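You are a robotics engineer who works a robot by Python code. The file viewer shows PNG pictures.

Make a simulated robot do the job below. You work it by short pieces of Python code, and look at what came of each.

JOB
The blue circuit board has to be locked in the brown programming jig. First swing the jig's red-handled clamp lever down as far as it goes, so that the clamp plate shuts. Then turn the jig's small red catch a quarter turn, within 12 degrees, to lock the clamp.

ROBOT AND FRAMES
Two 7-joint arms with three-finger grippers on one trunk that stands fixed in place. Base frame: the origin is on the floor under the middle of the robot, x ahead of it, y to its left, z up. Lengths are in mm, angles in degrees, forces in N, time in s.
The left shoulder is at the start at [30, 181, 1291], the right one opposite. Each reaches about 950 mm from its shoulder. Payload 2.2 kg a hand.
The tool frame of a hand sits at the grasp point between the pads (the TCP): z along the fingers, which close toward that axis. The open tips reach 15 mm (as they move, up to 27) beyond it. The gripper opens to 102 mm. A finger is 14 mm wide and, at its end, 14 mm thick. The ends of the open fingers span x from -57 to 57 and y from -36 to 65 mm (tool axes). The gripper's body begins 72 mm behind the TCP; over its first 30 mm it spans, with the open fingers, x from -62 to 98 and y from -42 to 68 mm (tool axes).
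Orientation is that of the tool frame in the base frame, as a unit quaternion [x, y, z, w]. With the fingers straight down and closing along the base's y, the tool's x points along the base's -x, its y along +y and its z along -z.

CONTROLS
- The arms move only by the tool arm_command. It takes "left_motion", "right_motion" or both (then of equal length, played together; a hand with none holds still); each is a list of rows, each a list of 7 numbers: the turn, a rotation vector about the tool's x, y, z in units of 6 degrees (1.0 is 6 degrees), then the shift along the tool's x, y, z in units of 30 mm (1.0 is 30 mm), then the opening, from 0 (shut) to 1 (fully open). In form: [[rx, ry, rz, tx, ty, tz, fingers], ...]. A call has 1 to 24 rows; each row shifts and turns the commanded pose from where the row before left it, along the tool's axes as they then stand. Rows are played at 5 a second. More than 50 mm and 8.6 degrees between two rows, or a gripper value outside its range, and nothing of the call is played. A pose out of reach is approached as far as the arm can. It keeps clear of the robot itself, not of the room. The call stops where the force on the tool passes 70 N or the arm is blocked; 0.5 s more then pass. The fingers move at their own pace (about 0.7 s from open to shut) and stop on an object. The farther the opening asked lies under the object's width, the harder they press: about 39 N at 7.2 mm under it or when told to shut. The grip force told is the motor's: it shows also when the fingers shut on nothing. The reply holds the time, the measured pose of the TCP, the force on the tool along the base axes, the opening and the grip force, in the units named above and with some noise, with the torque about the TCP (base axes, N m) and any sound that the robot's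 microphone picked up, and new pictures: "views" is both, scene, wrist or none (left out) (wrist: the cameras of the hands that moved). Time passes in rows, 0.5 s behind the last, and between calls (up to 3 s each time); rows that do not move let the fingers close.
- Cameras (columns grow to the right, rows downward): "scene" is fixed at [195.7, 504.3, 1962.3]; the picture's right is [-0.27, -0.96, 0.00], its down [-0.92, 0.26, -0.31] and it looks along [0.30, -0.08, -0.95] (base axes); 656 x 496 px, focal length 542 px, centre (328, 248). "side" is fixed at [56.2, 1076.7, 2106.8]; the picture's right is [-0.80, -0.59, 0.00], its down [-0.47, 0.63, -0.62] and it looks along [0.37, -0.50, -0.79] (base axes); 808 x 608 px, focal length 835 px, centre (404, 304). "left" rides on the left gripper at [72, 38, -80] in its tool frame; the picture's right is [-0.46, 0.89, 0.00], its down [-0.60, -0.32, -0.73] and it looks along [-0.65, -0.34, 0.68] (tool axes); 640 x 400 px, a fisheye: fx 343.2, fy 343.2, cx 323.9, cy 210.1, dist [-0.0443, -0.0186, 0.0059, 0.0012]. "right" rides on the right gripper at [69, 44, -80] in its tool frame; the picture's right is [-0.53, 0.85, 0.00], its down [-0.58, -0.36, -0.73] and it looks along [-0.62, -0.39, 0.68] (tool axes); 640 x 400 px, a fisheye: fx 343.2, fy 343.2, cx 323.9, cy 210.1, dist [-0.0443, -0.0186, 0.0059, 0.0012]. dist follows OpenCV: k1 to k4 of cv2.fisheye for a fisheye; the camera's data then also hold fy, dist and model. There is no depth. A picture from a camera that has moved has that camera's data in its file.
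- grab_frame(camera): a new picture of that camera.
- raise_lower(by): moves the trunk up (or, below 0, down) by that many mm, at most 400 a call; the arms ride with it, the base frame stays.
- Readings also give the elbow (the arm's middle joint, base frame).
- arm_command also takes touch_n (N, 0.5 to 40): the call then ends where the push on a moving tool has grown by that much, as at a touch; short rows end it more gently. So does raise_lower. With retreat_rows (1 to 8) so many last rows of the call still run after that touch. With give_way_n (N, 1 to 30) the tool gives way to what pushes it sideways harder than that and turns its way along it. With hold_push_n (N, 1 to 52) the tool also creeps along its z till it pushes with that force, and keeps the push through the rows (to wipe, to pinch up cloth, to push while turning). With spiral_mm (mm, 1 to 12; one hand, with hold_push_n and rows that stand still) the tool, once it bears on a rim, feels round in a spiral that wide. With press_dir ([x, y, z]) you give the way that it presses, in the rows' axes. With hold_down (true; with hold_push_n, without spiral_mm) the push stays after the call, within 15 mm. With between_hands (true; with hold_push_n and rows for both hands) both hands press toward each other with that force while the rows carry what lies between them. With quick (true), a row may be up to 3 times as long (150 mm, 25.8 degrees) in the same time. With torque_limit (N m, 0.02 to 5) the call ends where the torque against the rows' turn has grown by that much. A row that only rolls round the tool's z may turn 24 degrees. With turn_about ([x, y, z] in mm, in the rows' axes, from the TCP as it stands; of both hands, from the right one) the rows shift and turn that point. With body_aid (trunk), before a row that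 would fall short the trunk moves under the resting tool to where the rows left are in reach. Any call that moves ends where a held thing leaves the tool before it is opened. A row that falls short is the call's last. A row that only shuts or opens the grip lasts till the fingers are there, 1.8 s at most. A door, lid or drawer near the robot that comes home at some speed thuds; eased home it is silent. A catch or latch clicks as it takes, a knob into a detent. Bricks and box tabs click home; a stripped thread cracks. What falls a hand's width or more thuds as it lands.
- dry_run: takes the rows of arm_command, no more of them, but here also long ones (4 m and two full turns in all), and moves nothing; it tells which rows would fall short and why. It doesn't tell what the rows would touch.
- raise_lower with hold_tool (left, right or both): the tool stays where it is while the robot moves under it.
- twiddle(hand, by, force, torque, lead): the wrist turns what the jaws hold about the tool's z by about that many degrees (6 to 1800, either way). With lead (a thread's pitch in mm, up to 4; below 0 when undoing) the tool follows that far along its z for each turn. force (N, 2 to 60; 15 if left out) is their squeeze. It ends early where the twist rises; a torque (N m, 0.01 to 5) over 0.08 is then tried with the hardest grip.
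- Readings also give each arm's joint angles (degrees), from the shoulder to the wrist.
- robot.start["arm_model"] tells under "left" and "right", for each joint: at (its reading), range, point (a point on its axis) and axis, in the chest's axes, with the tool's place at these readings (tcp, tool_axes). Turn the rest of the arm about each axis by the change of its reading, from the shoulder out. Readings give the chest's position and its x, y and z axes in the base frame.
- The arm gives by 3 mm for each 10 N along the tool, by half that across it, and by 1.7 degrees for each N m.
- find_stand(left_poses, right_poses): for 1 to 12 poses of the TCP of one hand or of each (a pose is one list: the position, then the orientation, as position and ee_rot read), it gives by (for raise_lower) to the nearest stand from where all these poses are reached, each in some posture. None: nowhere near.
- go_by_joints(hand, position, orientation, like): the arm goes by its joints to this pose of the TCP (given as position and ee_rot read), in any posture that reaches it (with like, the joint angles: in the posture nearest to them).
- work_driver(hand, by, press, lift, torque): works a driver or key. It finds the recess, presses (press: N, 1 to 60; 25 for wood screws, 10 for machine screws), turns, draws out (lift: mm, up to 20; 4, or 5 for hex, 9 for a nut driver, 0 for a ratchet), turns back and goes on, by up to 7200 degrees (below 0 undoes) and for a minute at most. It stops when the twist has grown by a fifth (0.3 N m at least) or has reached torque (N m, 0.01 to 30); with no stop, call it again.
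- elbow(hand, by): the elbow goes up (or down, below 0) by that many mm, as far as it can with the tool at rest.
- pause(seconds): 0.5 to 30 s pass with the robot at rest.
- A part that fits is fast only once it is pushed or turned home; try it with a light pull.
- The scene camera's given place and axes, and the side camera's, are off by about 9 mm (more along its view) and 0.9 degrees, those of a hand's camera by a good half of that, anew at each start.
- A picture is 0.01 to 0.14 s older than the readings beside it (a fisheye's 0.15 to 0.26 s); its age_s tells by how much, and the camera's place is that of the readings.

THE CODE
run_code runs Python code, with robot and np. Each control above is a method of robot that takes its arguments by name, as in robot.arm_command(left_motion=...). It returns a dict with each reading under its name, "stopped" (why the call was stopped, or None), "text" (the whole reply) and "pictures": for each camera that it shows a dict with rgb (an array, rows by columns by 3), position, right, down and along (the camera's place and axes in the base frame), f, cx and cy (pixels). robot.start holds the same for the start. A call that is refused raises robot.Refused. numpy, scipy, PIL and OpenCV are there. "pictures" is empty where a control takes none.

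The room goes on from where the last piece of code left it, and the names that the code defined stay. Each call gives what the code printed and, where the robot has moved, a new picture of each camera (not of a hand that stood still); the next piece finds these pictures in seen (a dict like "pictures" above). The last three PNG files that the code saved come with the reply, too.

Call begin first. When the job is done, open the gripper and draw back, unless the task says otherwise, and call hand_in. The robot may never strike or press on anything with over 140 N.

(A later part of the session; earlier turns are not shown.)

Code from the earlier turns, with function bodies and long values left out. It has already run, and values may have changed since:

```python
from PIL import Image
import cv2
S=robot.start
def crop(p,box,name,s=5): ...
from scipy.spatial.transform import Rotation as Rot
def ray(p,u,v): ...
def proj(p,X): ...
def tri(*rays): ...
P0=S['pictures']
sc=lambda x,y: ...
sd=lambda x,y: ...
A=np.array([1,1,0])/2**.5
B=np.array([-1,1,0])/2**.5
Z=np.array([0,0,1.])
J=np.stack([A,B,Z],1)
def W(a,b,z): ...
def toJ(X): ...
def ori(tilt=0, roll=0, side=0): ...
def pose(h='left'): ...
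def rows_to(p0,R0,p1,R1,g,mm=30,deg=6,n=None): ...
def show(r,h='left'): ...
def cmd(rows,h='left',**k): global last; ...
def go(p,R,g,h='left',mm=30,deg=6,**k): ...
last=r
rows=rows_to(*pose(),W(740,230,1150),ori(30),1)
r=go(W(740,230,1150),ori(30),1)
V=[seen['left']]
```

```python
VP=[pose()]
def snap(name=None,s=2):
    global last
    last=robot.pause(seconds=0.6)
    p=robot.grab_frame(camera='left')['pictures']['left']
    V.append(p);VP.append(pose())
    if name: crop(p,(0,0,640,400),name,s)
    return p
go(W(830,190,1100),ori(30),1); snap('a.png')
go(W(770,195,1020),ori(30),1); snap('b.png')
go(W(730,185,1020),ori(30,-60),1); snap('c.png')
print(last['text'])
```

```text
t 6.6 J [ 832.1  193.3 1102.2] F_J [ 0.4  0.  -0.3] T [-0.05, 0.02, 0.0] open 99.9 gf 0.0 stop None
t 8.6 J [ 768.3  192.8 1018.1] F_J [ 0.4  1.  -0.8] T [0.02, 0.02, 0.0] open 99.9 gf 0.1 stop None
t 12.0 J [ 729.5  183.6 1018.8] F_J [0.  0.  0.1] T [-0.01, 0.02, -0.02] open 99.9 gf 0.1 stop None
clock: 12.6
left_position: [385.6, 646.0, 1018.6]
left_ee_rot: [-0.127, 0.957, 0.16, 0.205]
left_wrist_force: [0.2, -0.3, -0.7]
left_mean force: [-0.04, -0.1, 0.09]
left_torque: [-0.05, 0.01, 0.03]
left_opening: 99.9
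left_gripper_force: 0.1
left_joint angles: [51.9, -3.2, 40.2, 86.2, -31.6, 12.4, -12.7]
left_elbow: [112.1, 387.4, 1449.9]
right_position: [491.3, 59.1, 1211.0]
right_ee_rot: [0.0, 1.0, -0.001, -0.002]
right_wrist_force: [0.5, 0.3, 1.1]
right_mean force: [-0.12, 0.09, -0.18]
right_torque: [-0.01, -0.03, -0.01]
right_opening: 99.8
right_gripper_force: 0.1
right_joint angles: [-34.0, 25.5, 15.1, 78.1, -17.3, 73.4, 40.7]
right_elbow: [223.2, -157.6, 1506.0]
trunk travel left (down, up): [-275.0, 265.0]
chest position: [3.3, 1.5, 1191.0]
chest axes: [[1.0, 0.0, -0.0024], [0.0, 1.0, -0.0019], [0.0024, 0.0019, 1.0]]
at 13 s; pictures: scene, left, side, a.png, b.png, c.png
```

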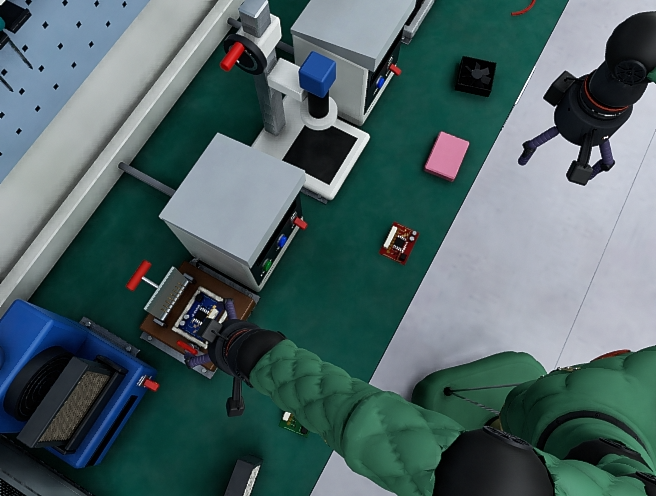

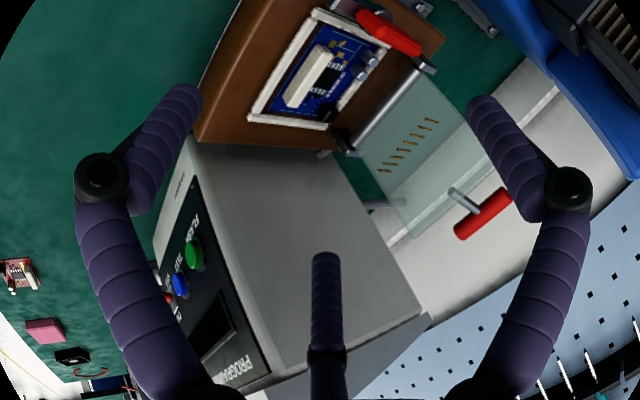

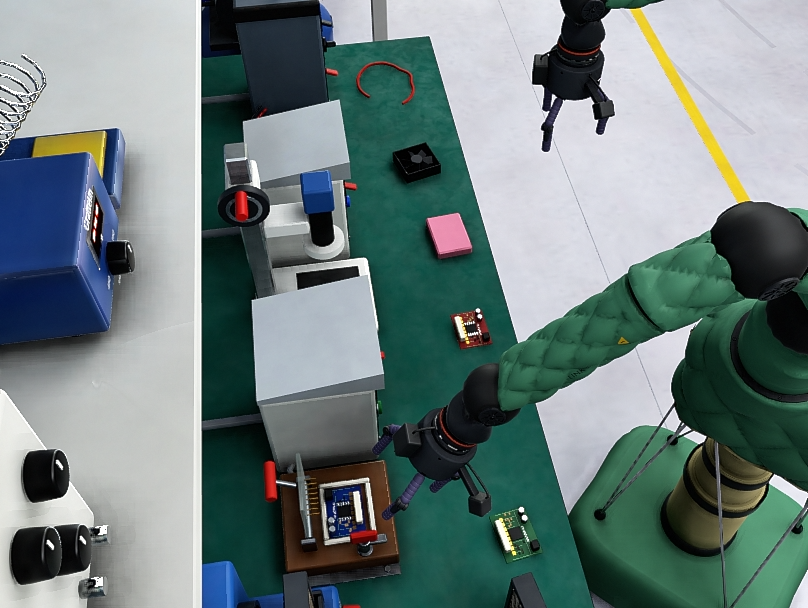

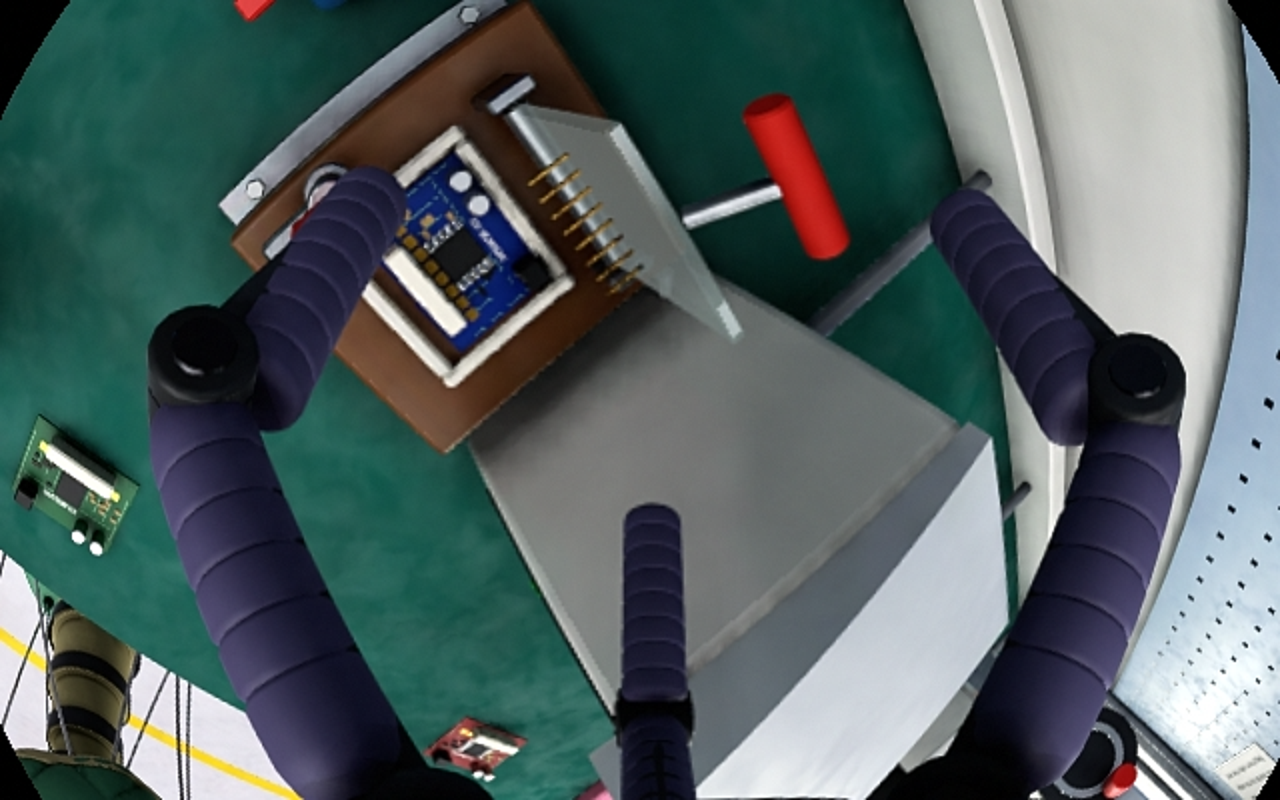

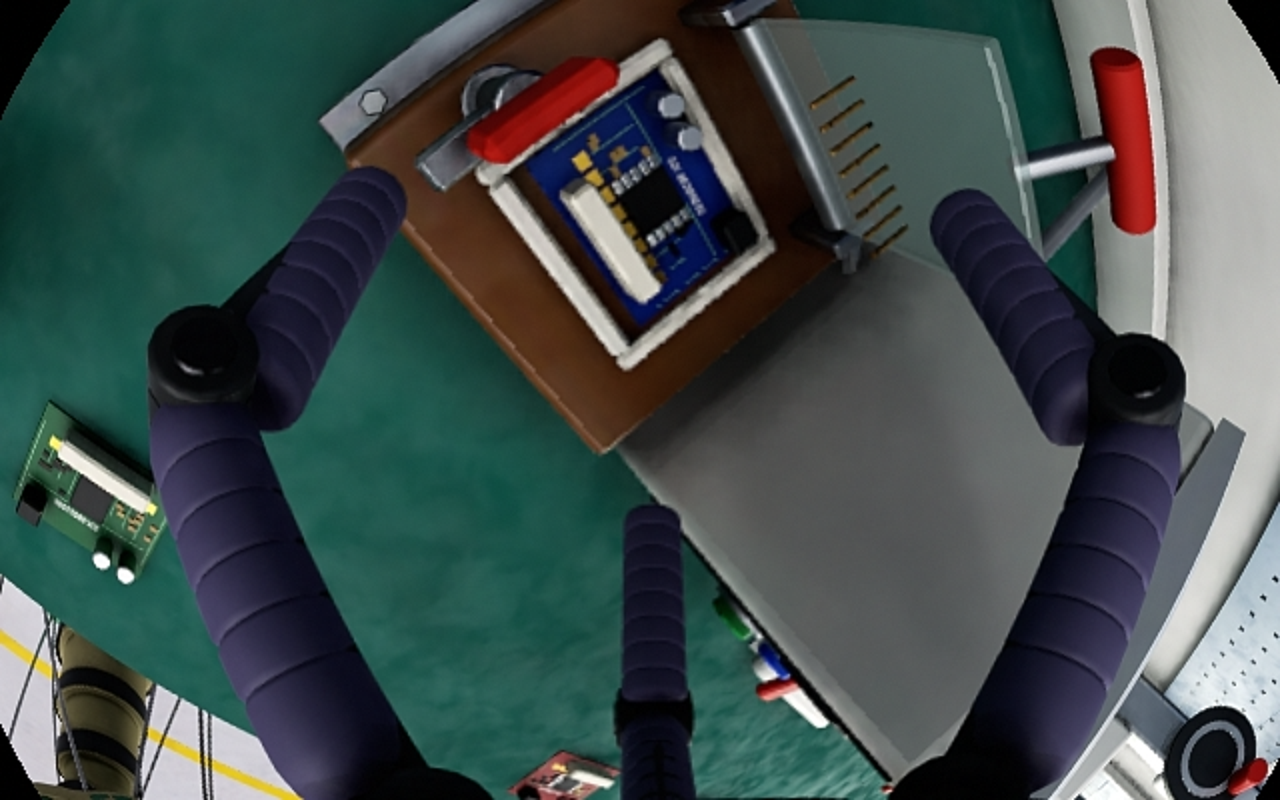

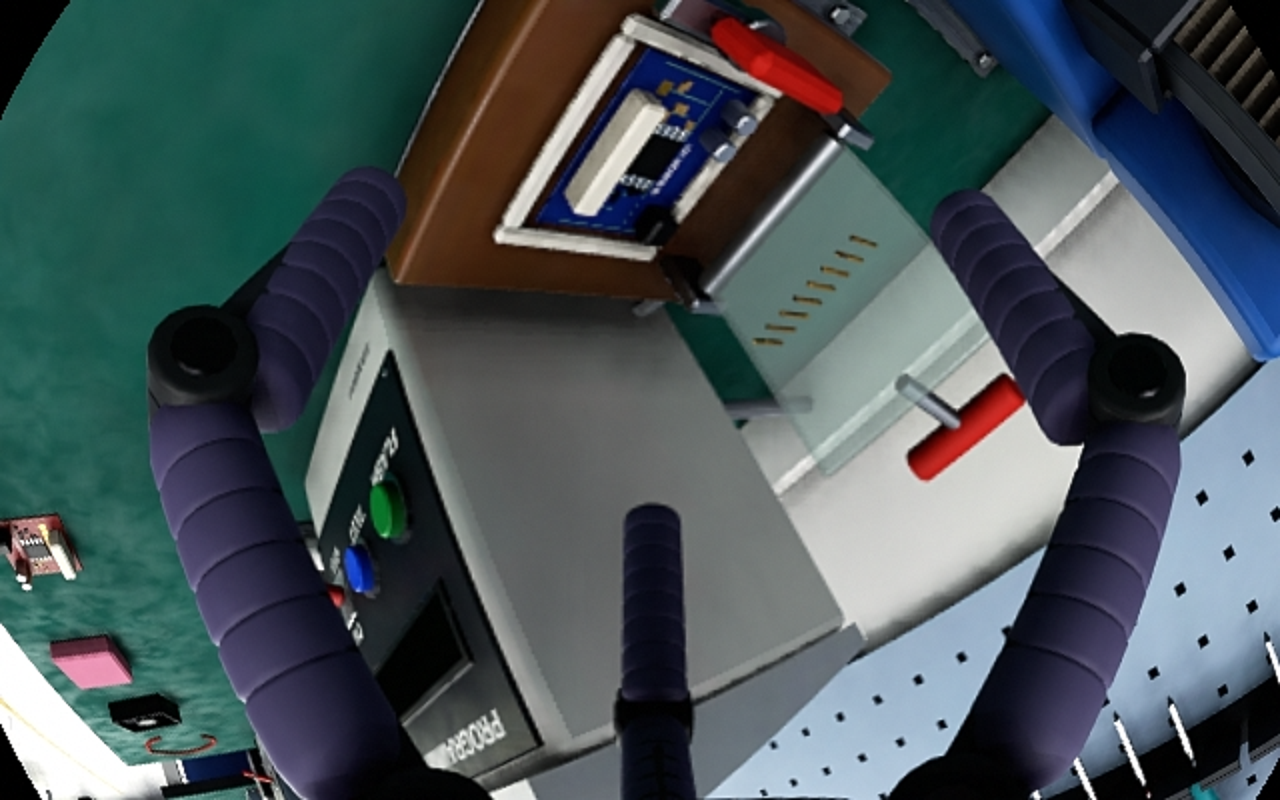

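```python
from scipy.optimize import least_squares
f0=lambda x,y:(190+x/4,y/4); f1=lambda x,y:(x/2,y/2)
obs={
'nest_ff':{0:f0(438,568),1:f1(452,387),2:f1(625,368),3:f1(495,237)},
'nest_bf':{0:f0(646,408),1:f1(573,282),2:f1(775,245)},
'nest_bn':{0:f0(487,140),1:f1(457,127),2:f1(665,40)},
'nest_fn':{0:f0(250,312),2:f1(476,178),3:f1(627,17)},
'base_ff':{0:f0(410,688),1:f1(443,452),2:f1(600,453),3:f1(395,280)},
'base_fn':{0:f0(88,285),1:f1(232,242),2:f1(347,158)},
'bolt_fn':{0:f0(113,217),1:f1(255,188),2:f1(373,101)},
'bolt_bn':{1:f1(469,13),3:f1(842,15)},
'cap1':{0:f0(492,223),1:f1(460,181),2:f1(670,104),3:f1(743,123)},
'cap2':{0:f0(516,262),1:f1(479,204),2:f1(686,135),3:f1(723,152)},
'h_near':{0:f0(1012,126),1:f1(767,107),2:f1(1116,60)},
'h_far':{0:f0(1080,330),1:f1(826,244),2:f1(1134,222),3:f1(919,466)},
'plate_near':{0:f0(812,135),1:f1(610,130),2:f1(987,45)},
'plate_far':{0:f0(948,457),1:f1(733,341),3:f1(829,474)},
'rodfoot':{3:f1(903,382)},
'tongue_n':{0:f0(190,297),1:f1(264,250),2:f1(416,162)},
'tongue_f':{0:f0(215,323),2:f1(442,190),3:f1(664,17)},
'hinge_n':{0:f0(586,95),1:f1(510,94)},
'pin_n':{0:f0(650,217),1:f1(530,184),2:f1(812,107),3:f1(850,237)},
}
obs={k:v for k,v in obs.items() if len(v)>1}
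def corr(p,c):
    q=dict(p); M=np.stack([p['right'],p['down'],p['along']],1)
    M=Rot.from_matrix(M).as_matrix()
    q['position']=np.array(p['position'])+M@c[:3]
    M2=M@Rot.from_rotvec(np.radians(c[3:6])).as_matrix()
    q['right'],q['down'],q['along']=M2.T
    return q
names=list(obs)
X0=np.array([tri(*[ray(V[i],*uv) for i,uv in obs[n].items()])[0] for n in names])
tips=[((0,58,8),(965/2,222/2)),((50.2,-29,8),(367/2,203/2)),((-50.2,-29,8),(652/2,528/2))]
def res(x,usetips=True):
    c=x[:6]; r=[c[:3]/4,c[3:]/0.5]; Vs=[corr(p,c) for p in V[:4]]
    for n,X in zip(names,x[6:].reshape(-1,3)):
        for i,uv in obs[n].items(): r.append((proj(Vs[i],X)-uv)/1.0)
    if usetips:
        for t,uv in tips: r.append((proj(Vs[2],VP[2][0]+VP[2][1].apply(t))-uv)/3)
    return np.concatenate(r)
for ut in (False,True):
    s=least_squares(res,np.r_[np.zeros(6),X0.ravel()],args=(ut,),loss='soft_l1')
    print(np.round(s.x[:6],2).tolist(),np.sqrt(np.mean(s.fun**2)),s.fun[-6:]*3)
    for n,X,Xo in zip(names,s.x[6:].reshape(-1,3),X0): print(n,toJ(X),toJ(Xo))
CAL=s.x[:6]
```

```text
[-5.19, 1.03, 1.64, 0.36, -0.08, 1.69] 0.5440397356321268 [ 1.6  0.1  0.  -0.4  0.9 -0.5]
nest_ff [776.2 114.4 890.1] [778.2 112.1 893.3]
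nest_bf [854.2 113.8 892.9] [855.9 113.  895.9]
nest_bn [855.5 210.3 893.7] [855.  209.8 896.9]
nest_fn [776.5 209.9 890.7] [776.7 209.2 893.3]
base_ff [747.1  86.  884. ] [749.7  82.5 887.3]
base_fn [749.2 241.8 880.2] [747.9 238.4 883. ]
bolt_fn [768.3 249.1 851.7] [766.5 246.1 854.9]
bolt_bn [898.2 247.9 856.9] [896.3 248.  857.2]
cap1 [842.  191.3 898.8] [842.3 191.1 901.1]
cap2 [841.6 177.8 899.2] [842.3 177.6 901.7]
h_near [ 915.2  186.5 1024. ] [ 917.9  187.9 1024.9]
h_far [ 913.7  132.  1023.3] [ 917.   135.3 1025.2]
plate_near [ 874.5  204.4 1009.9] [ 876.4  205.  1011.8]
plate_far [ 871.8  117.4 1009.9] [ 875.3  119.7 1013. ]
tongue_n [764.1 231.4 916.7] [763.8 228.3 919.5]
tongue_f [764.6 221.2 920.8] [764.8 220.7 923.6]
hinge_n [877.6 211.8 916.4] [878.9 209.9 912.8]
pin_n [855.9 188.1 956.3] [857.7 188.9 958.1]
[-4.47, 7.46, -2.91, 0.42, -0.15, 1.63] 0.6708738262679036 [ 5.5 -0.1  6.3  3.8  7.7 -1.1]
nest_ff [772.3 114.4 898. ] [778.2 112.1 893.3]
nest_bf [850.1 113.3 899.9] [855.9 113.  895.9]
nest_bn [851.4 209.6 900.8] [855.  209.8 896.9]
nest_fn [772.5 209.5 899. ] [776.7 209.2 893.3]
base_ff [743.4  86.1 891.9] [749.7  82.5 887.3]
base_fn [745.3 240.9 887.4] [747.9 238.4 883. ]
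bolt_fn [764.3 248.3 858.7] [766.5 246.1 854.9]
bolt_bn [893.9 247.4 864.6] [896.3 248.  857.2]
cap1 [837.7 190.9 906.6] [842.3 191.1 901.1]
cap2 [837.4 177.5 907. ] [842.3 177.6 901.7]
h_near [ 911.2  185.6 1030.7] [ 917.9  187.9 1024.9]
h_far [ 909.4  131.7 1030.4] [ 917.   135.3 1025.2]
plate_near [ 870.5  203.5 1016.7] [ 876.4  205.  1011.8]
plate_far [ 867.7  117.2 1017.2] [ 875.3  119.7 1013. ]
tongue_n [760.1 230.5 923.7] [763.8 228.3 919.5]
tongue_f [760.6 220.7 929. ] [764.8 220.7 923.6]
hinge_n [873.6 211.  922.9] [878.9 209.9 912.8]
pin_n [851.7 187.7 963.8] [857.7 188.9 958.1]
at 13 s; pictures: none, as the robot has not moved
```

```python
s0=least_squares(res,np.r_[np.zeros(6),X0.ravel()],args=(False,),loss='soft_l1')
C0=s0.x[:6]
def sphere_outline(p,X,r,n=40):
    d=X-p['position'];D=np.linalg.norm(d);d=d/D
    u=np.cross(d,[0.3,0.5,0.8]);u/=np.linalg.norm(u);v=np.cross(d,u)
    return np.array([proj(p,X+r*(np.cos(t)*u+np.sin(t)*v)) for t in np.linspace(0,2*np.pi,n)])
im=cv2.resize(V[2]['rgb'],None,fx=6,fy=6,interpolation=cv2.INTER_CUBIC)
im=np.clip(im.astype(float)*1.6,0,255).astype(np.uint8)
for c,col in ((np.zeros(6),(255,255,0)),(C0,(255,0,0)),(CAL,(0,255,255))):
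    q=corr(V[2],c)
    for t,uv in tips:
        X=VP[2][0]+VP[2][1].apply(t)
        cv2.polylines(im,[(sphere_outline(q,X,7)*6).astype(np.int32)],True,col,1)
        print(proj(q,X),uv)
out=np.hstack([im[int(v*6)-200:int(v*6)+200,int(u*6)-200:int(u*6)+200] for t,(u,v) in tips])
Image.fromarray(out).save('a.png')
```

```text
[484.6 131.3] (482.5, 111.0)
[174.4 119.7] (183.5, 101.5)
[322.2 276.7] (326.0, 264.0)
[497.4 125.4] (482.5, 111.0)
[184.9 119.9] (183.5, 101.5)
[335.5 277. ] (326.0, 264.0)
[488.  110.9] (482.5, 111.0)
[189.8 105.3] (183.5, 101.5)
[333.7 262.9] (326.0, 264.0)
at 13 s; pictures: a.png
```

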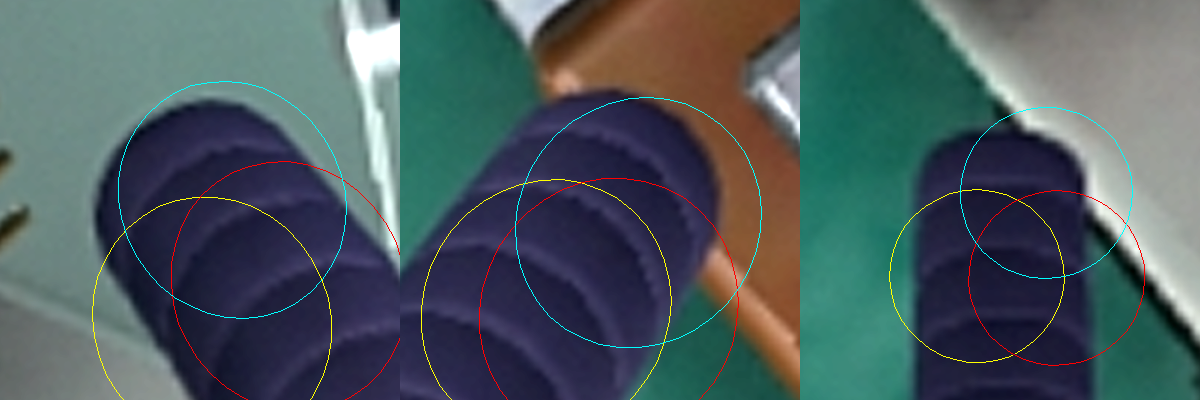

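```python
tips=[((0,57,13),(483,110.5)),((49.4,-28.5,13),(184,101)),((-49.4,-28.5,13),(326.3,262))]
s=least_squares(res,np.r_[np.zeros(6),X0.ravel()],args=(True,),loss='soft_l1')
CAL=s.x[:6];print(np.round(CAL,2).tolist(),np.sqrt(np.mean(s.fun**2)),s.fun[-6:]*3)
PT={n:toJ(X) for n,X in zip(names,s.x[6:].reshape(-1,3))}
for n in names: print(n,PT[n])
go(W(760,185,1100),ori(30,0),0.45)
zt=toJ(ori(33).as_matrix()[:,2])
H=np.array([914,160,1026.])
tgt=H-zt*60
print(robot.dry_run(left_motion=rows_to(*pose(),W(*H),ori(33),0.45,n=2))['text'])
go(W(*tgt),ori(33),0.45); go(W(*tgt),ori(33),0.45); snap('a.png')
print(last['text'])
```

```text
[-4.55, 4.36, -0.07, 0.42, -0.14, 1.64] 0.6669999387169717 [ 1.9  0.3  9.2  4.1  7.7 -1.5]
nest_ff [774.4 114.4 894.3]
nest_bf [852.3 113.2 896.1]
nest_bn [853.5 209.6 897. ]
nest_fn [774.5 209.5 895.3]
base_ff [745.5  86.1 888.2]
base_fn [747.4 241.  883.6]
bolt_fn [766.4 248.4 854.8]
bolt_bn [896.  247.4 860.9]
cap1 [839.8 190.9 902.9]
cap2 [839.5 177.5 903.3]
h_near [ 913.4  185.6 1027. ]
h_far [ 911.5  131.7 1026.7]
plate_near [ 872.6  203.5 1013. ]
plate_far [ 869.8  117.2 1013.5]
tongue_n [762.2 230.5 919.9]
tongue_f [762.7 220.7 925.3]
hinge_n [875.8 211.1 919.1]
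pin_n [853.8 187.7 960.1]
t 15.3 J [ 757.7  184.8 1100.8] F_J [-0.9  0.5  0.3] T [-0.01, 0.02, 0.0] open 43.9 gf 0.0 stop None
every row is in reach
t 17.0 J [ 883.1  160.3 1074.8] F_J [ 0.1 -0.   0.1] T [0.04, 0.01, 0.01] open 43.9 gf 0.0 stop None
t 18.5 J [ 880.4  158.3 1078.6] F_J [-0.1  0.1  0.4] T [0.05, 0.01, -0.01] open 43.9 gf 0.1 stop None
clock: 19.1
left_position: [510.6, 734.3, 1078.6]
left_ee_rot: [0.368, 0.885, 0.263, 0.11]
left_wrist_force: [0.4, -0.2, 0.1]
left_mean force: [0.14, -0.26, -0.12]
left_torque: [-0.01, -0.01, 0.04]
left_opening: 43.9
left_gripper_force: 0.0
left_joint angles: [46.4, 23.7, 14.4, 68.3, -21.6, 26.6, -80.8]
left_elbow: [180.7, 431.6, 1413.3]
right_position: [491.4, 59.2, 1211.0]
right_ee_rot: [0.0, 1.0, -0.001, -0.002]
right_wrist_force: [1.1, 0.3, 0.3]
right_mean force: [0.2, -0.19, 0.4]
right_torque: [0.0, -0.05, 0.0]
right_opening: 99.8
right_gripper_force: 0.0
right_joint angles: [-34.0, 25.4, 15.2, 78.2, -17.3, 73.4, 40.7]
right_elbow: [219.2, -160.1, 1507.5]
trunk travel left (down, up): [-275.0, 265.0]
chest position: [3.8, 1.9, 1190.9]
chest axes: [[1.0, 0.0, -0.0029], [0.0, 1.0, -0.0023], [0.0029, 0.0023, 1.0]]
at 19 s; pictures: scene, left, side, a.png
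```

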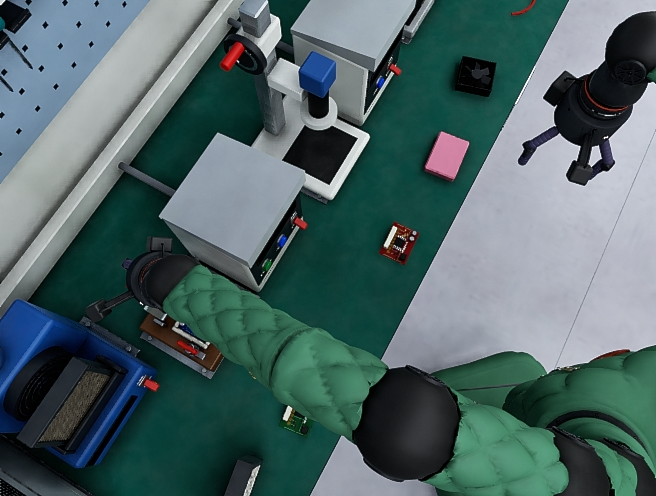

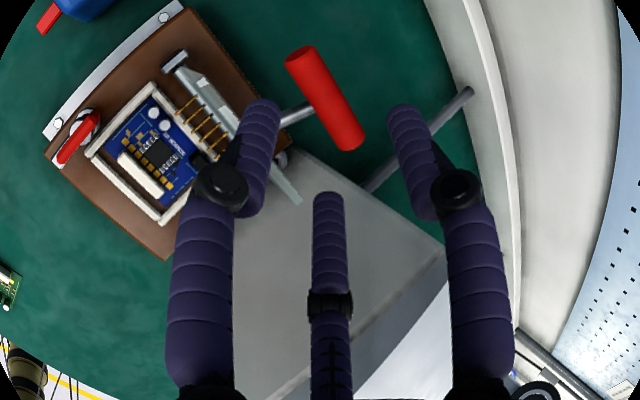

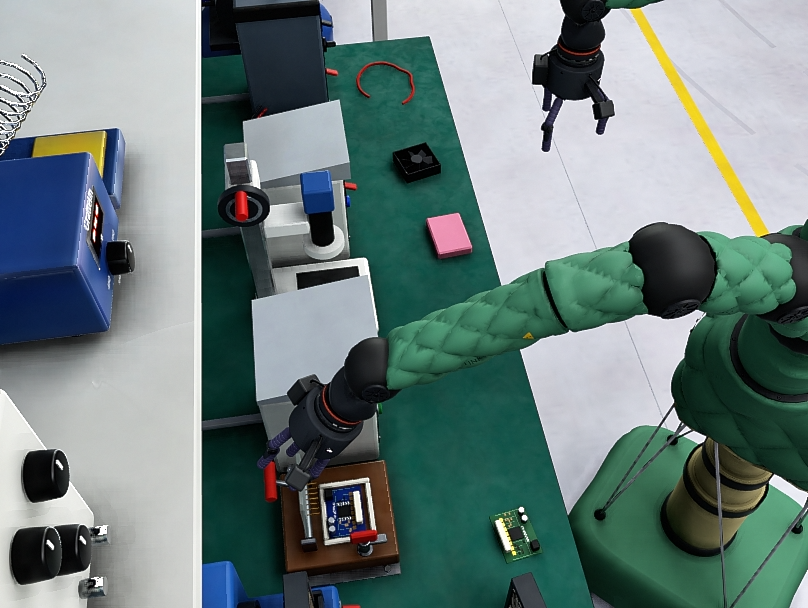

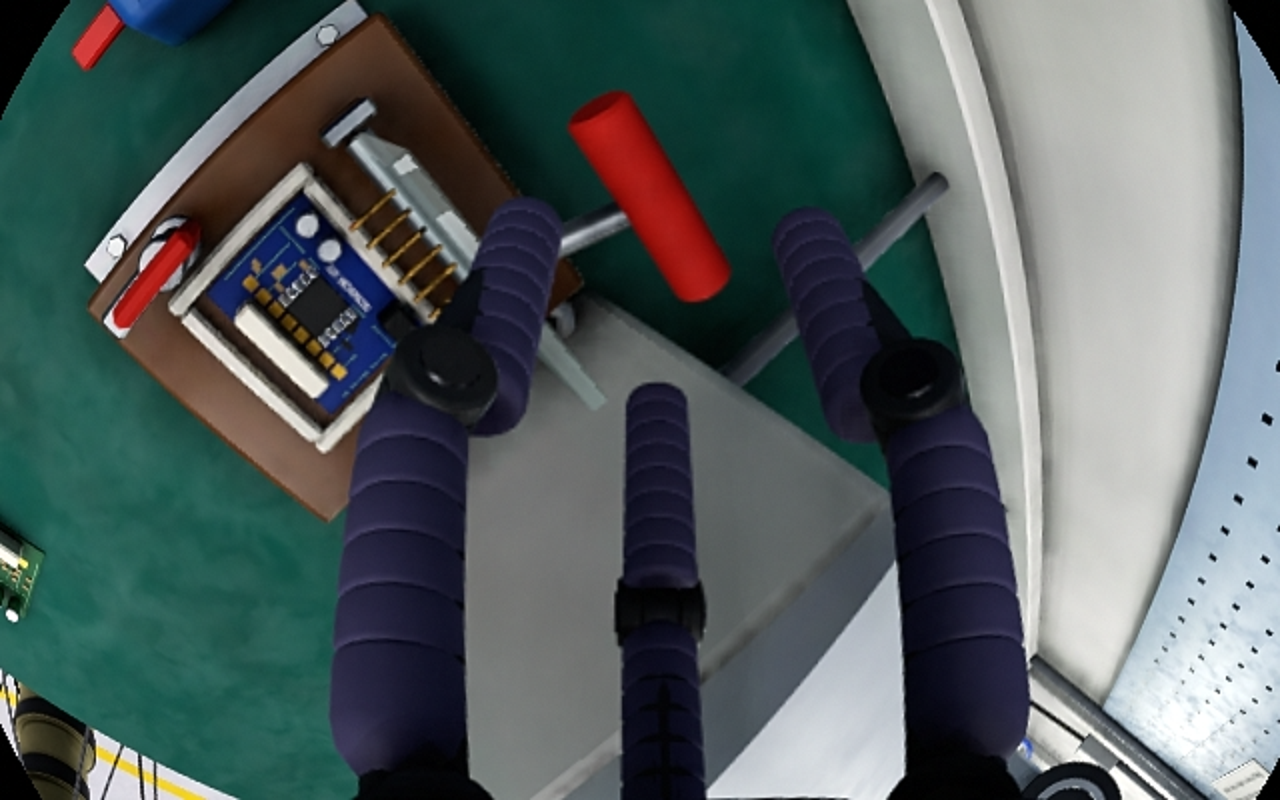

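```python
for n,uv in {'nest_ff':(322,452),'nest_bn':(305,163),'nest_fn':(168,308),'base_ff':(328,521),'base_fn':(88,308),'bolt_fn':(117,246),'bolt_bn':(327,35),'cap1':(308,226),'cap2':(330,251),'h_near':(599,110),'h_far':(704,283),'hinge_n':(351,121),'pin_n':(353,228)}.items(): obs[n][4]=f1(*uv)
def res(x,usetips=True):
    c=x[:6]; r=[c[:3]/4,c[3:]/0.5]; Vs=[corr(p,c) for p in V]
    for n,X in zip(names,x[6:].reshape(-1,3)):
        for i,uv in obs[n].items(): r.append((proj(Vs[i],X)-uv)/1.0)
    if usetips:
        for t,uv in tips: r.append((proj(Vs[2],VP[2][0]+VP[2][1].apply(t))-uv)/2)
    return np.concatenate(r)
s=least_squares(res,s.x,args=(True,),loss='soft_l1')
CAL=s.x[:6];print(np.round(CAL,2).tolist(),np.sqrt(np.mean(s.fun**2)),s.fun[-6:]*2)
PT={n:toJ(X) for n,X in zip(names,s.x[6:].reshape(-1,3))}
p,R=pose()
for n in names: print(n,PT[n],R.inv().apply(W(*PT[n])-p))
# camera in tool frame for each view
for v,(p,R) in zip(V,VP):
    M=R.inv().as_matrix()
    print(M@(v['position']-p),np.round(M@v['right'],3).tolist(),np.round(M@v['along'],3).tolist())
```

```text
[-4.33, 5.26, -0.28, 0.65, 0.0, 1.1] 0.8140752751323554 [ 0.8  0.8  9.3  1.9  5.8 -1.9]
nest_ff [775. 114. 894.] [ -44.3 -189.    97.1]
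nest_bf [852.8 113.9 896.4] [ -44.2 -122.5  137.7]
nest_bn [854.4 209.7 894.3] [  51.6 -122.5  140.1]
nest_fn [774.9 209.4 893.7] [  51.1 -189.4   97.1]
base_ff [746.4  84.4 887.1] [ -73.9 -216.6   87.5]
base_fn [746.5 240.3 883.9] [  82.  -218.6   89.7]
bolt_fn [765.5 248.1 854. ] [  89.8 -219.   125.2]
bolt_bn [895.6 247.7 859.4] [  89.8 -107.1  191.7]
cap1 [840.1 191.1 902. ] [  33.  -130.2  125.9]
cap2 [839.9 177.5 902.4] [  19.4 -130.1  125.5]
h_near [ 913.1  187.2 1027.6] [29.2 -0.4 60.6]
h_far [ 912.4  132.9 1026.7] [-25.1  -1.4  61.1]
plate_near [ 872.5  204.1 1013.3] [ 46.  -42.3  50.3]
plate_far [ 870.8  118.  1013.5] [-40.1 -43.4  49.4]
tongue_n [761.5 230.1 920.4] [  71.7 -186.    67.4]
tongue_f [762.3 220.6 925.3] [  62.2 -182.7   63.8]
hinge_n [876.8 211.3 915.9] [ 53.3 -91.9 134.2]
pin_n [854.2 188.3 959.7] [ 30.1 -86.9  85.2]
[ 72.8  37.7 -80.2] [-0.465, 0.885, 0.001] [-0.646, -0.34, 0.683]
[ 72.   37.3 -81.6] [-0.465, 0.885, 0.002] [-0.646, -0.341, 0.683]
[ 74.   37.2 -79.8] [-0.465, 0.885, 0.001] [-0.646, -0.34, 0.683]
[ 71.8  39.8 -79.9] [-0.466, 0.885, 0.0] [-0.646, -0.34, 0.683]
[ 73.1  37.4 -79.1] [-0.465, 0.885, -0.003] [-0.649, -0.338, 0.681]
at 19 s; pictures: none, as the robot has not moved
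```

```python
CP=[W(*tgt),ori(33)]
def mv(p,R,g,mm=30,deg=6,n=None,**k):
    rows=rows_to(CP[0],CP[1],np.array(p,float),R,g,mm,deg,n)
    assert len(rows)<=24
    r=cmd(rows,**k)
    if r['stopped']: CP[:]=pose()
    else: CP[:]=[np.array(p,float),R]
    return r
H=np.array([913.5,160,1027.5])
R=ori(33)
OFF=np.array([0,4.5,10.])
tg=W(*H)-R.apply(OFF)
mv(tg-R.apply([0,0,30]),R,0.42)
r=mv(tg,R,0.42,mm=6,touch_n=4)
print(toJ(tg)); snap('a.png')
```

```text
t 20.2 J [ 889.   158.9 1059.3] F_J [ 0.7  0.1 -0.9] T [0.01, 0.05, 0.04] open 41.1 gf 0.1 stop None
t 22.0 J [ 906.9  159.9 1034.6] F_J [0.5 0.1 0.8] T [0.01, -0.02, 0.05] open 41.1 gf 0.0 stop None
[ 904.3  160.  1033.4]
at 23 s; pictures: scene, left, side, a.png
```

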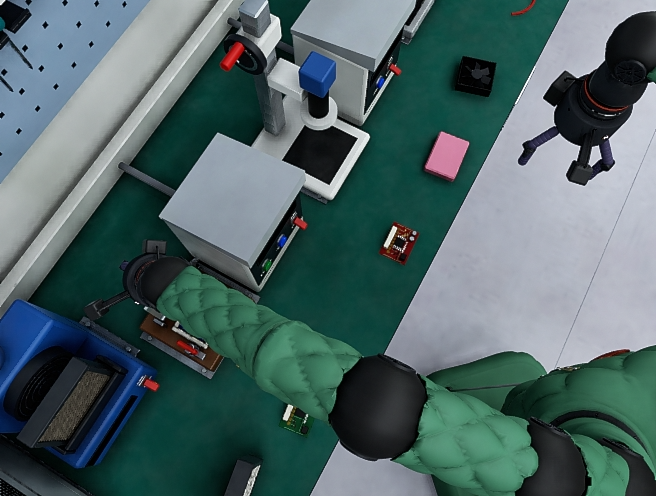

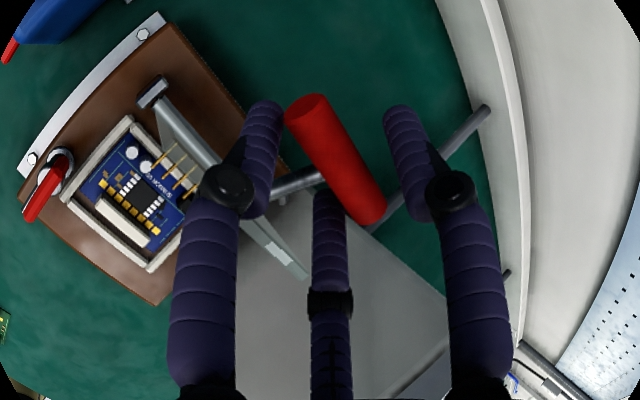

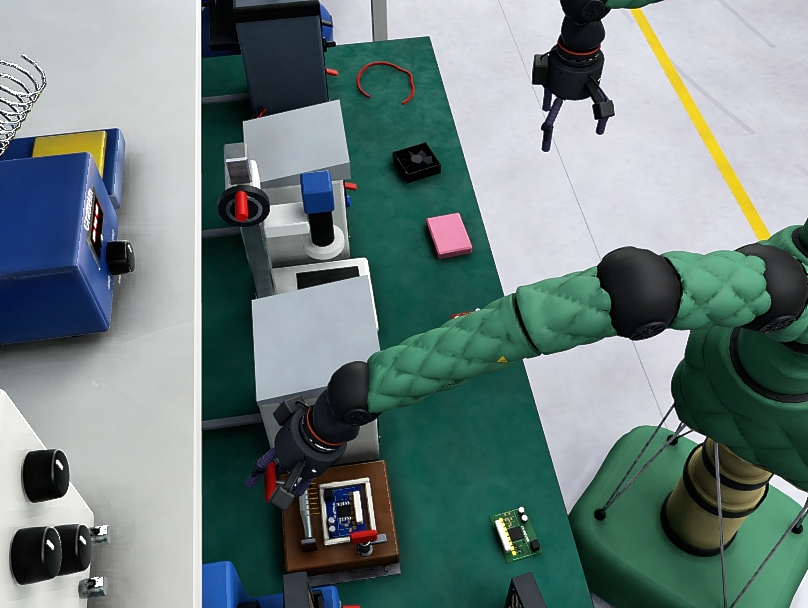

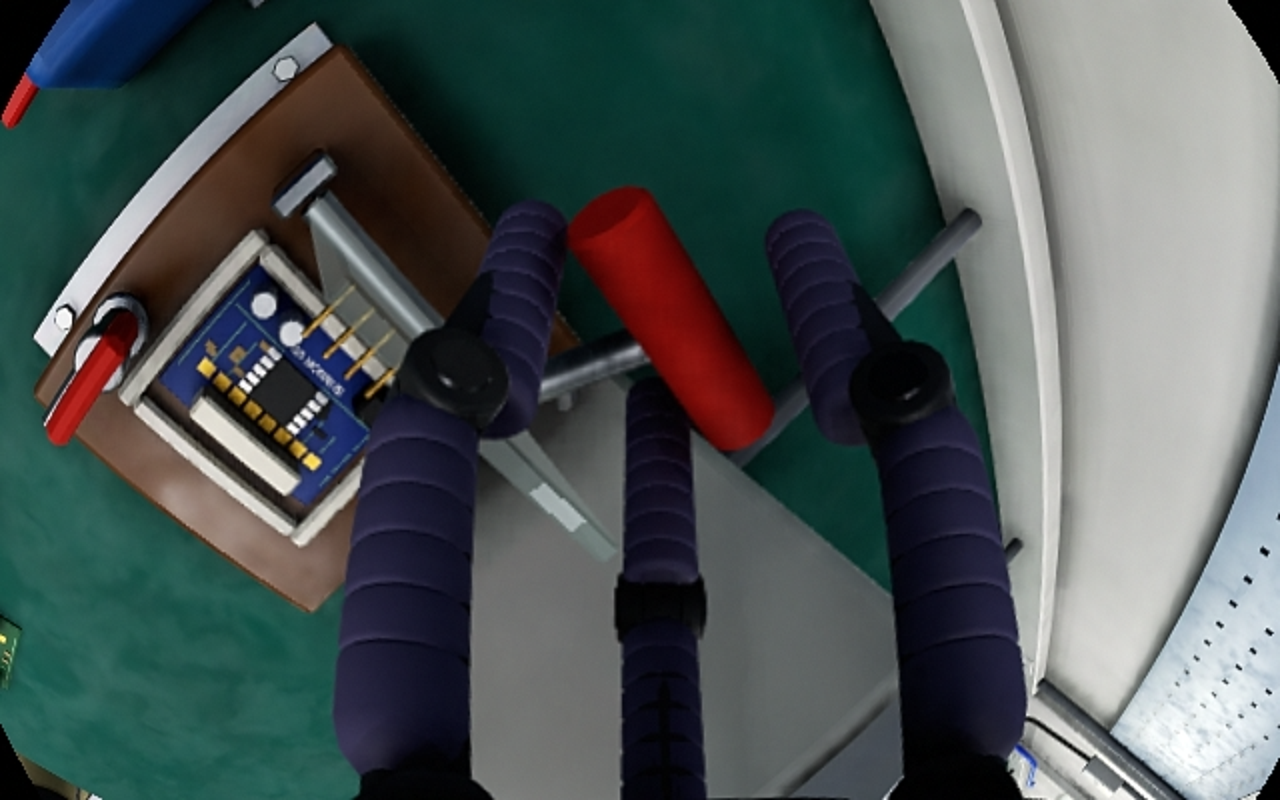

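```python
for n,uv in {'h_near':(607,220),'h_far':(737,420),'cap1':(264,305),'bolt_fn':(65,318),'bolt_bn':(286,68),'nest_ff':(299,546),'base_ff':(310,612),'nest_bn':(260,229),'nest_fn':(119,398),'hinge_n':(307,184)}.items(): obs[n][5]=f1(*uv)
s=least_squares(res,s.x,args=(True,),loss='soft_l1')
CAL=s.x[:6];print(np.round(CAL,2).tolist(),np.sqrt(np.mean(s.fun**2)),s.fun[-6:]*2)
PT={n:toJ(X) for n,X in zip(names,s.x[6:].reshape(-1,3))}
p,R=pose()
for n in ('h_near','h_far','hinge_n'): print(n,PT[n],R.inv().apply(W(*PT[n])-p))
G=0.28
cmd([[0,0,0,0,0,0,G]]*4)
HG=np.array([876,160,911.])
def arc(phi):
    d=H-HG; c,s_=np.cos(np.radians(phi)),np.sin(np.radians(phi))
    h=HG+np.array([c*d[0]-s_*d[2],0,s_*d[0]+c*d[2]])
    R=ori(33+max(0,phi)*12/90)
    return W(*h)-R.apply(OFF),R
def swing(phis,g,**k):
    rows=[];p,R=CP
    for ph in phis:
        p1,R1=arc(ph); rows+=rows_to(p,R,p1,R1,g,n=1);p,R=p1,R1
    r=cmd(rows,**k)
    if r['stopped']: CP[:]=pose()
    else: CP[:]=[p,R]
    return r
r=swing(np.arange(2,21,2),G,touch_n=12); print(toJ(CP[0])); snap('a.png'); print(toJ(last['left_mean force']))
```

```text
[-3.87, 5.35, -0.08, 0.75, -0.06, 0.96] 0.8152477920479378 [ 0.5  1.2  8.5  1.9  5.1 -1.4]
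h_near [ 913.2  187.4 1027.4] [27.6  2.   9.3]
h_far [ 913.2  133.  1025.7] [-26.8   1.2  10.9]
hinge_n [877.2 211.4 914.4] [ 51.5 -90.   84.2]
t 24.0 J [ 904.8  161.6 1034.4] F_J [-3.   1.2 -1.2] T [0.01, 0.06, 0.04] open 26.6 gf 1.6 stop None
t 26.6 J [ 863.   156.9 1039.9] F_J [ 0.1 -0.2  1. ] T [0.04, -0.07, 0.02] open 26.6 gf 0.1 stop None
[ 861.9  160.  1038.8]
[ 0.3 -0.2  0.4]
at 27 s; pictures: scene, left, side, a.png
```

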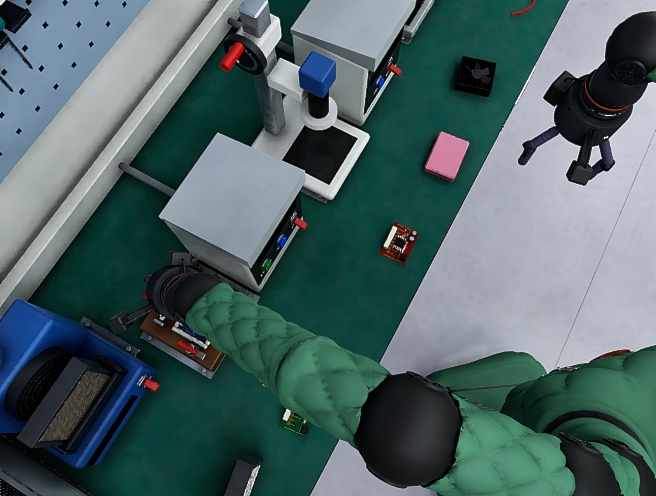

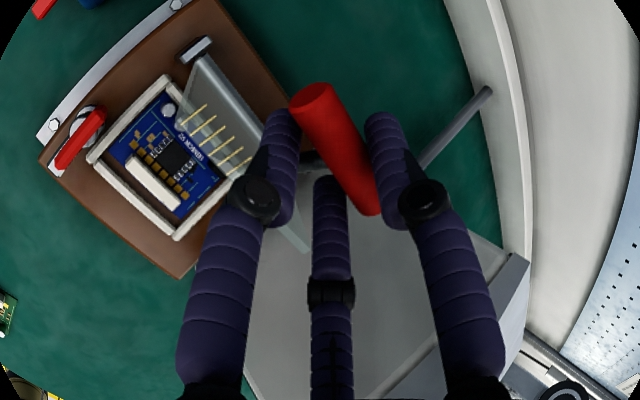

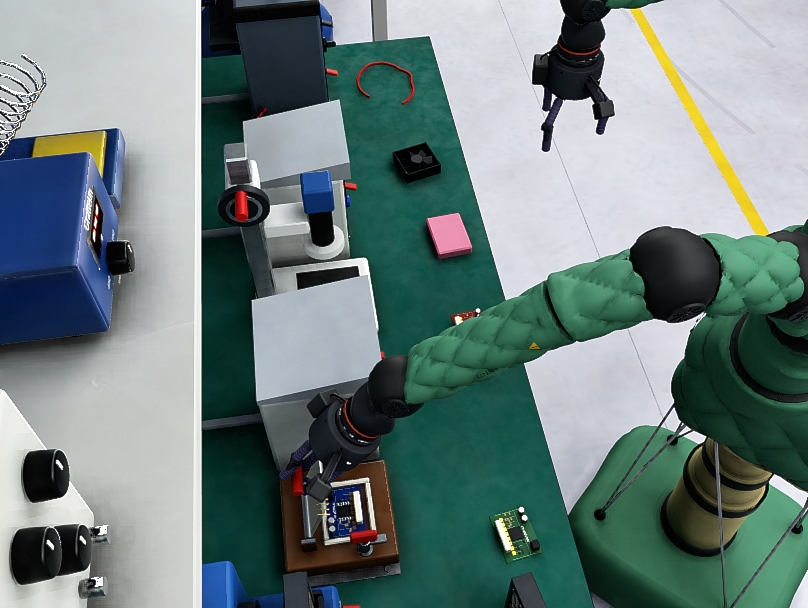

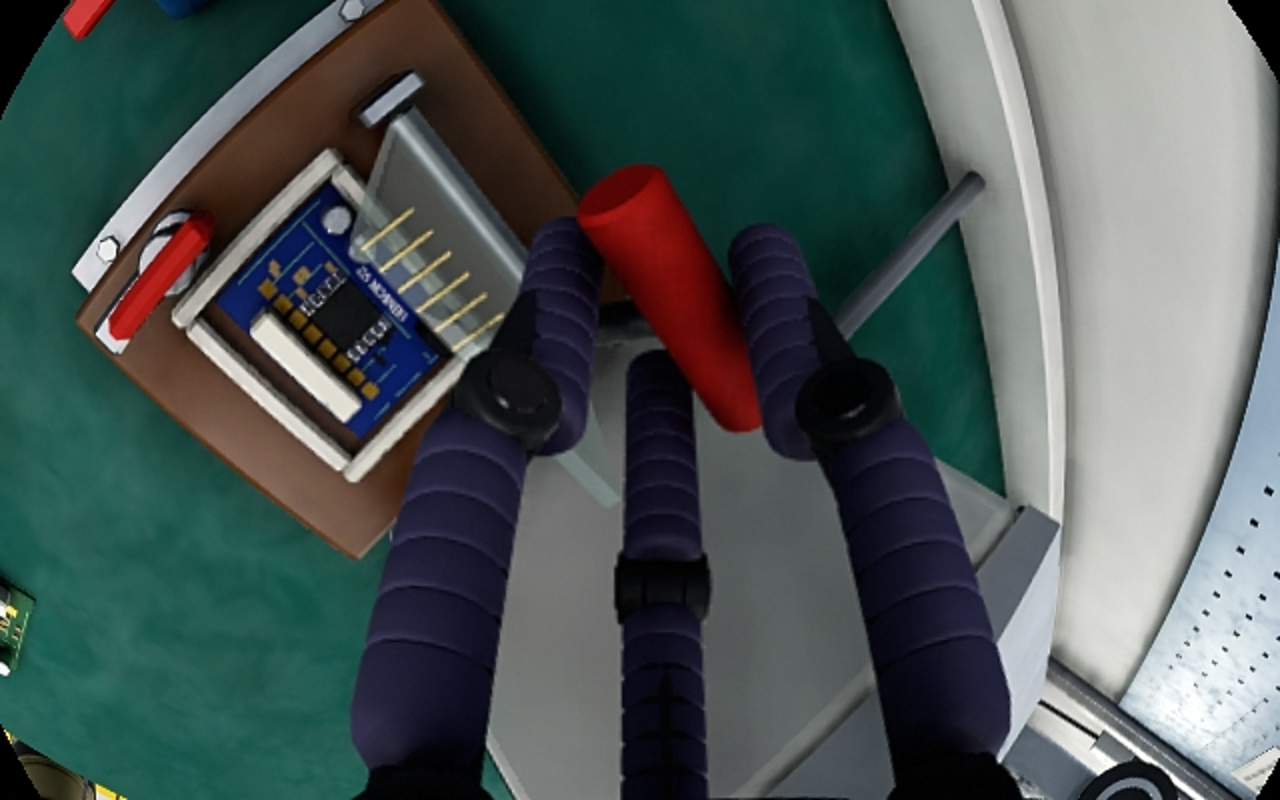

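```python
def onb(p,uv,b):
    o,d=ray(corr(p,CAL),*uv); t=(b-o@B)/(d@B); return o+t*d
def onz(p,uv,z):
    o,d=ray(corr(p,CAL),*uv); t=(z-o[2])/d[2]; return o+t*d
def hend(p):
    im=p['rgb'].astype(int); m=((im[...,0]>70)&(im[...,0]>2.5*im[...,1])&(im[...,0]>2.5*im[...,2])).astype(np.uint8)
    return m
X=onb(V[-1],f1(622,194),187.4); p,R=pose(); print(toJ(X),R.inv().apply(X-p))
OFF=np.array([0,4.5,7.])
r=swing(np.arange(22,56,2.5),G,touch_n=12); print(toJ(CP[0])); snap('a.png'); print(toJ(last['left_mean force']))
```

```text
[ 875.3  187.4 1036.3] [30.5  7.8  9.8]
t 30.7 J [ 794.4  159.5 1012.7] F_J [-0.2  0.4 -0.3] T [0.04, 0.01, 0.0] open 25.9 gf 0.0 stop None
[ 795.   160.  1011.6]
[ 0.  -0.1  0.2]
at 31 s; pictures: scene, left, side, a.png
```

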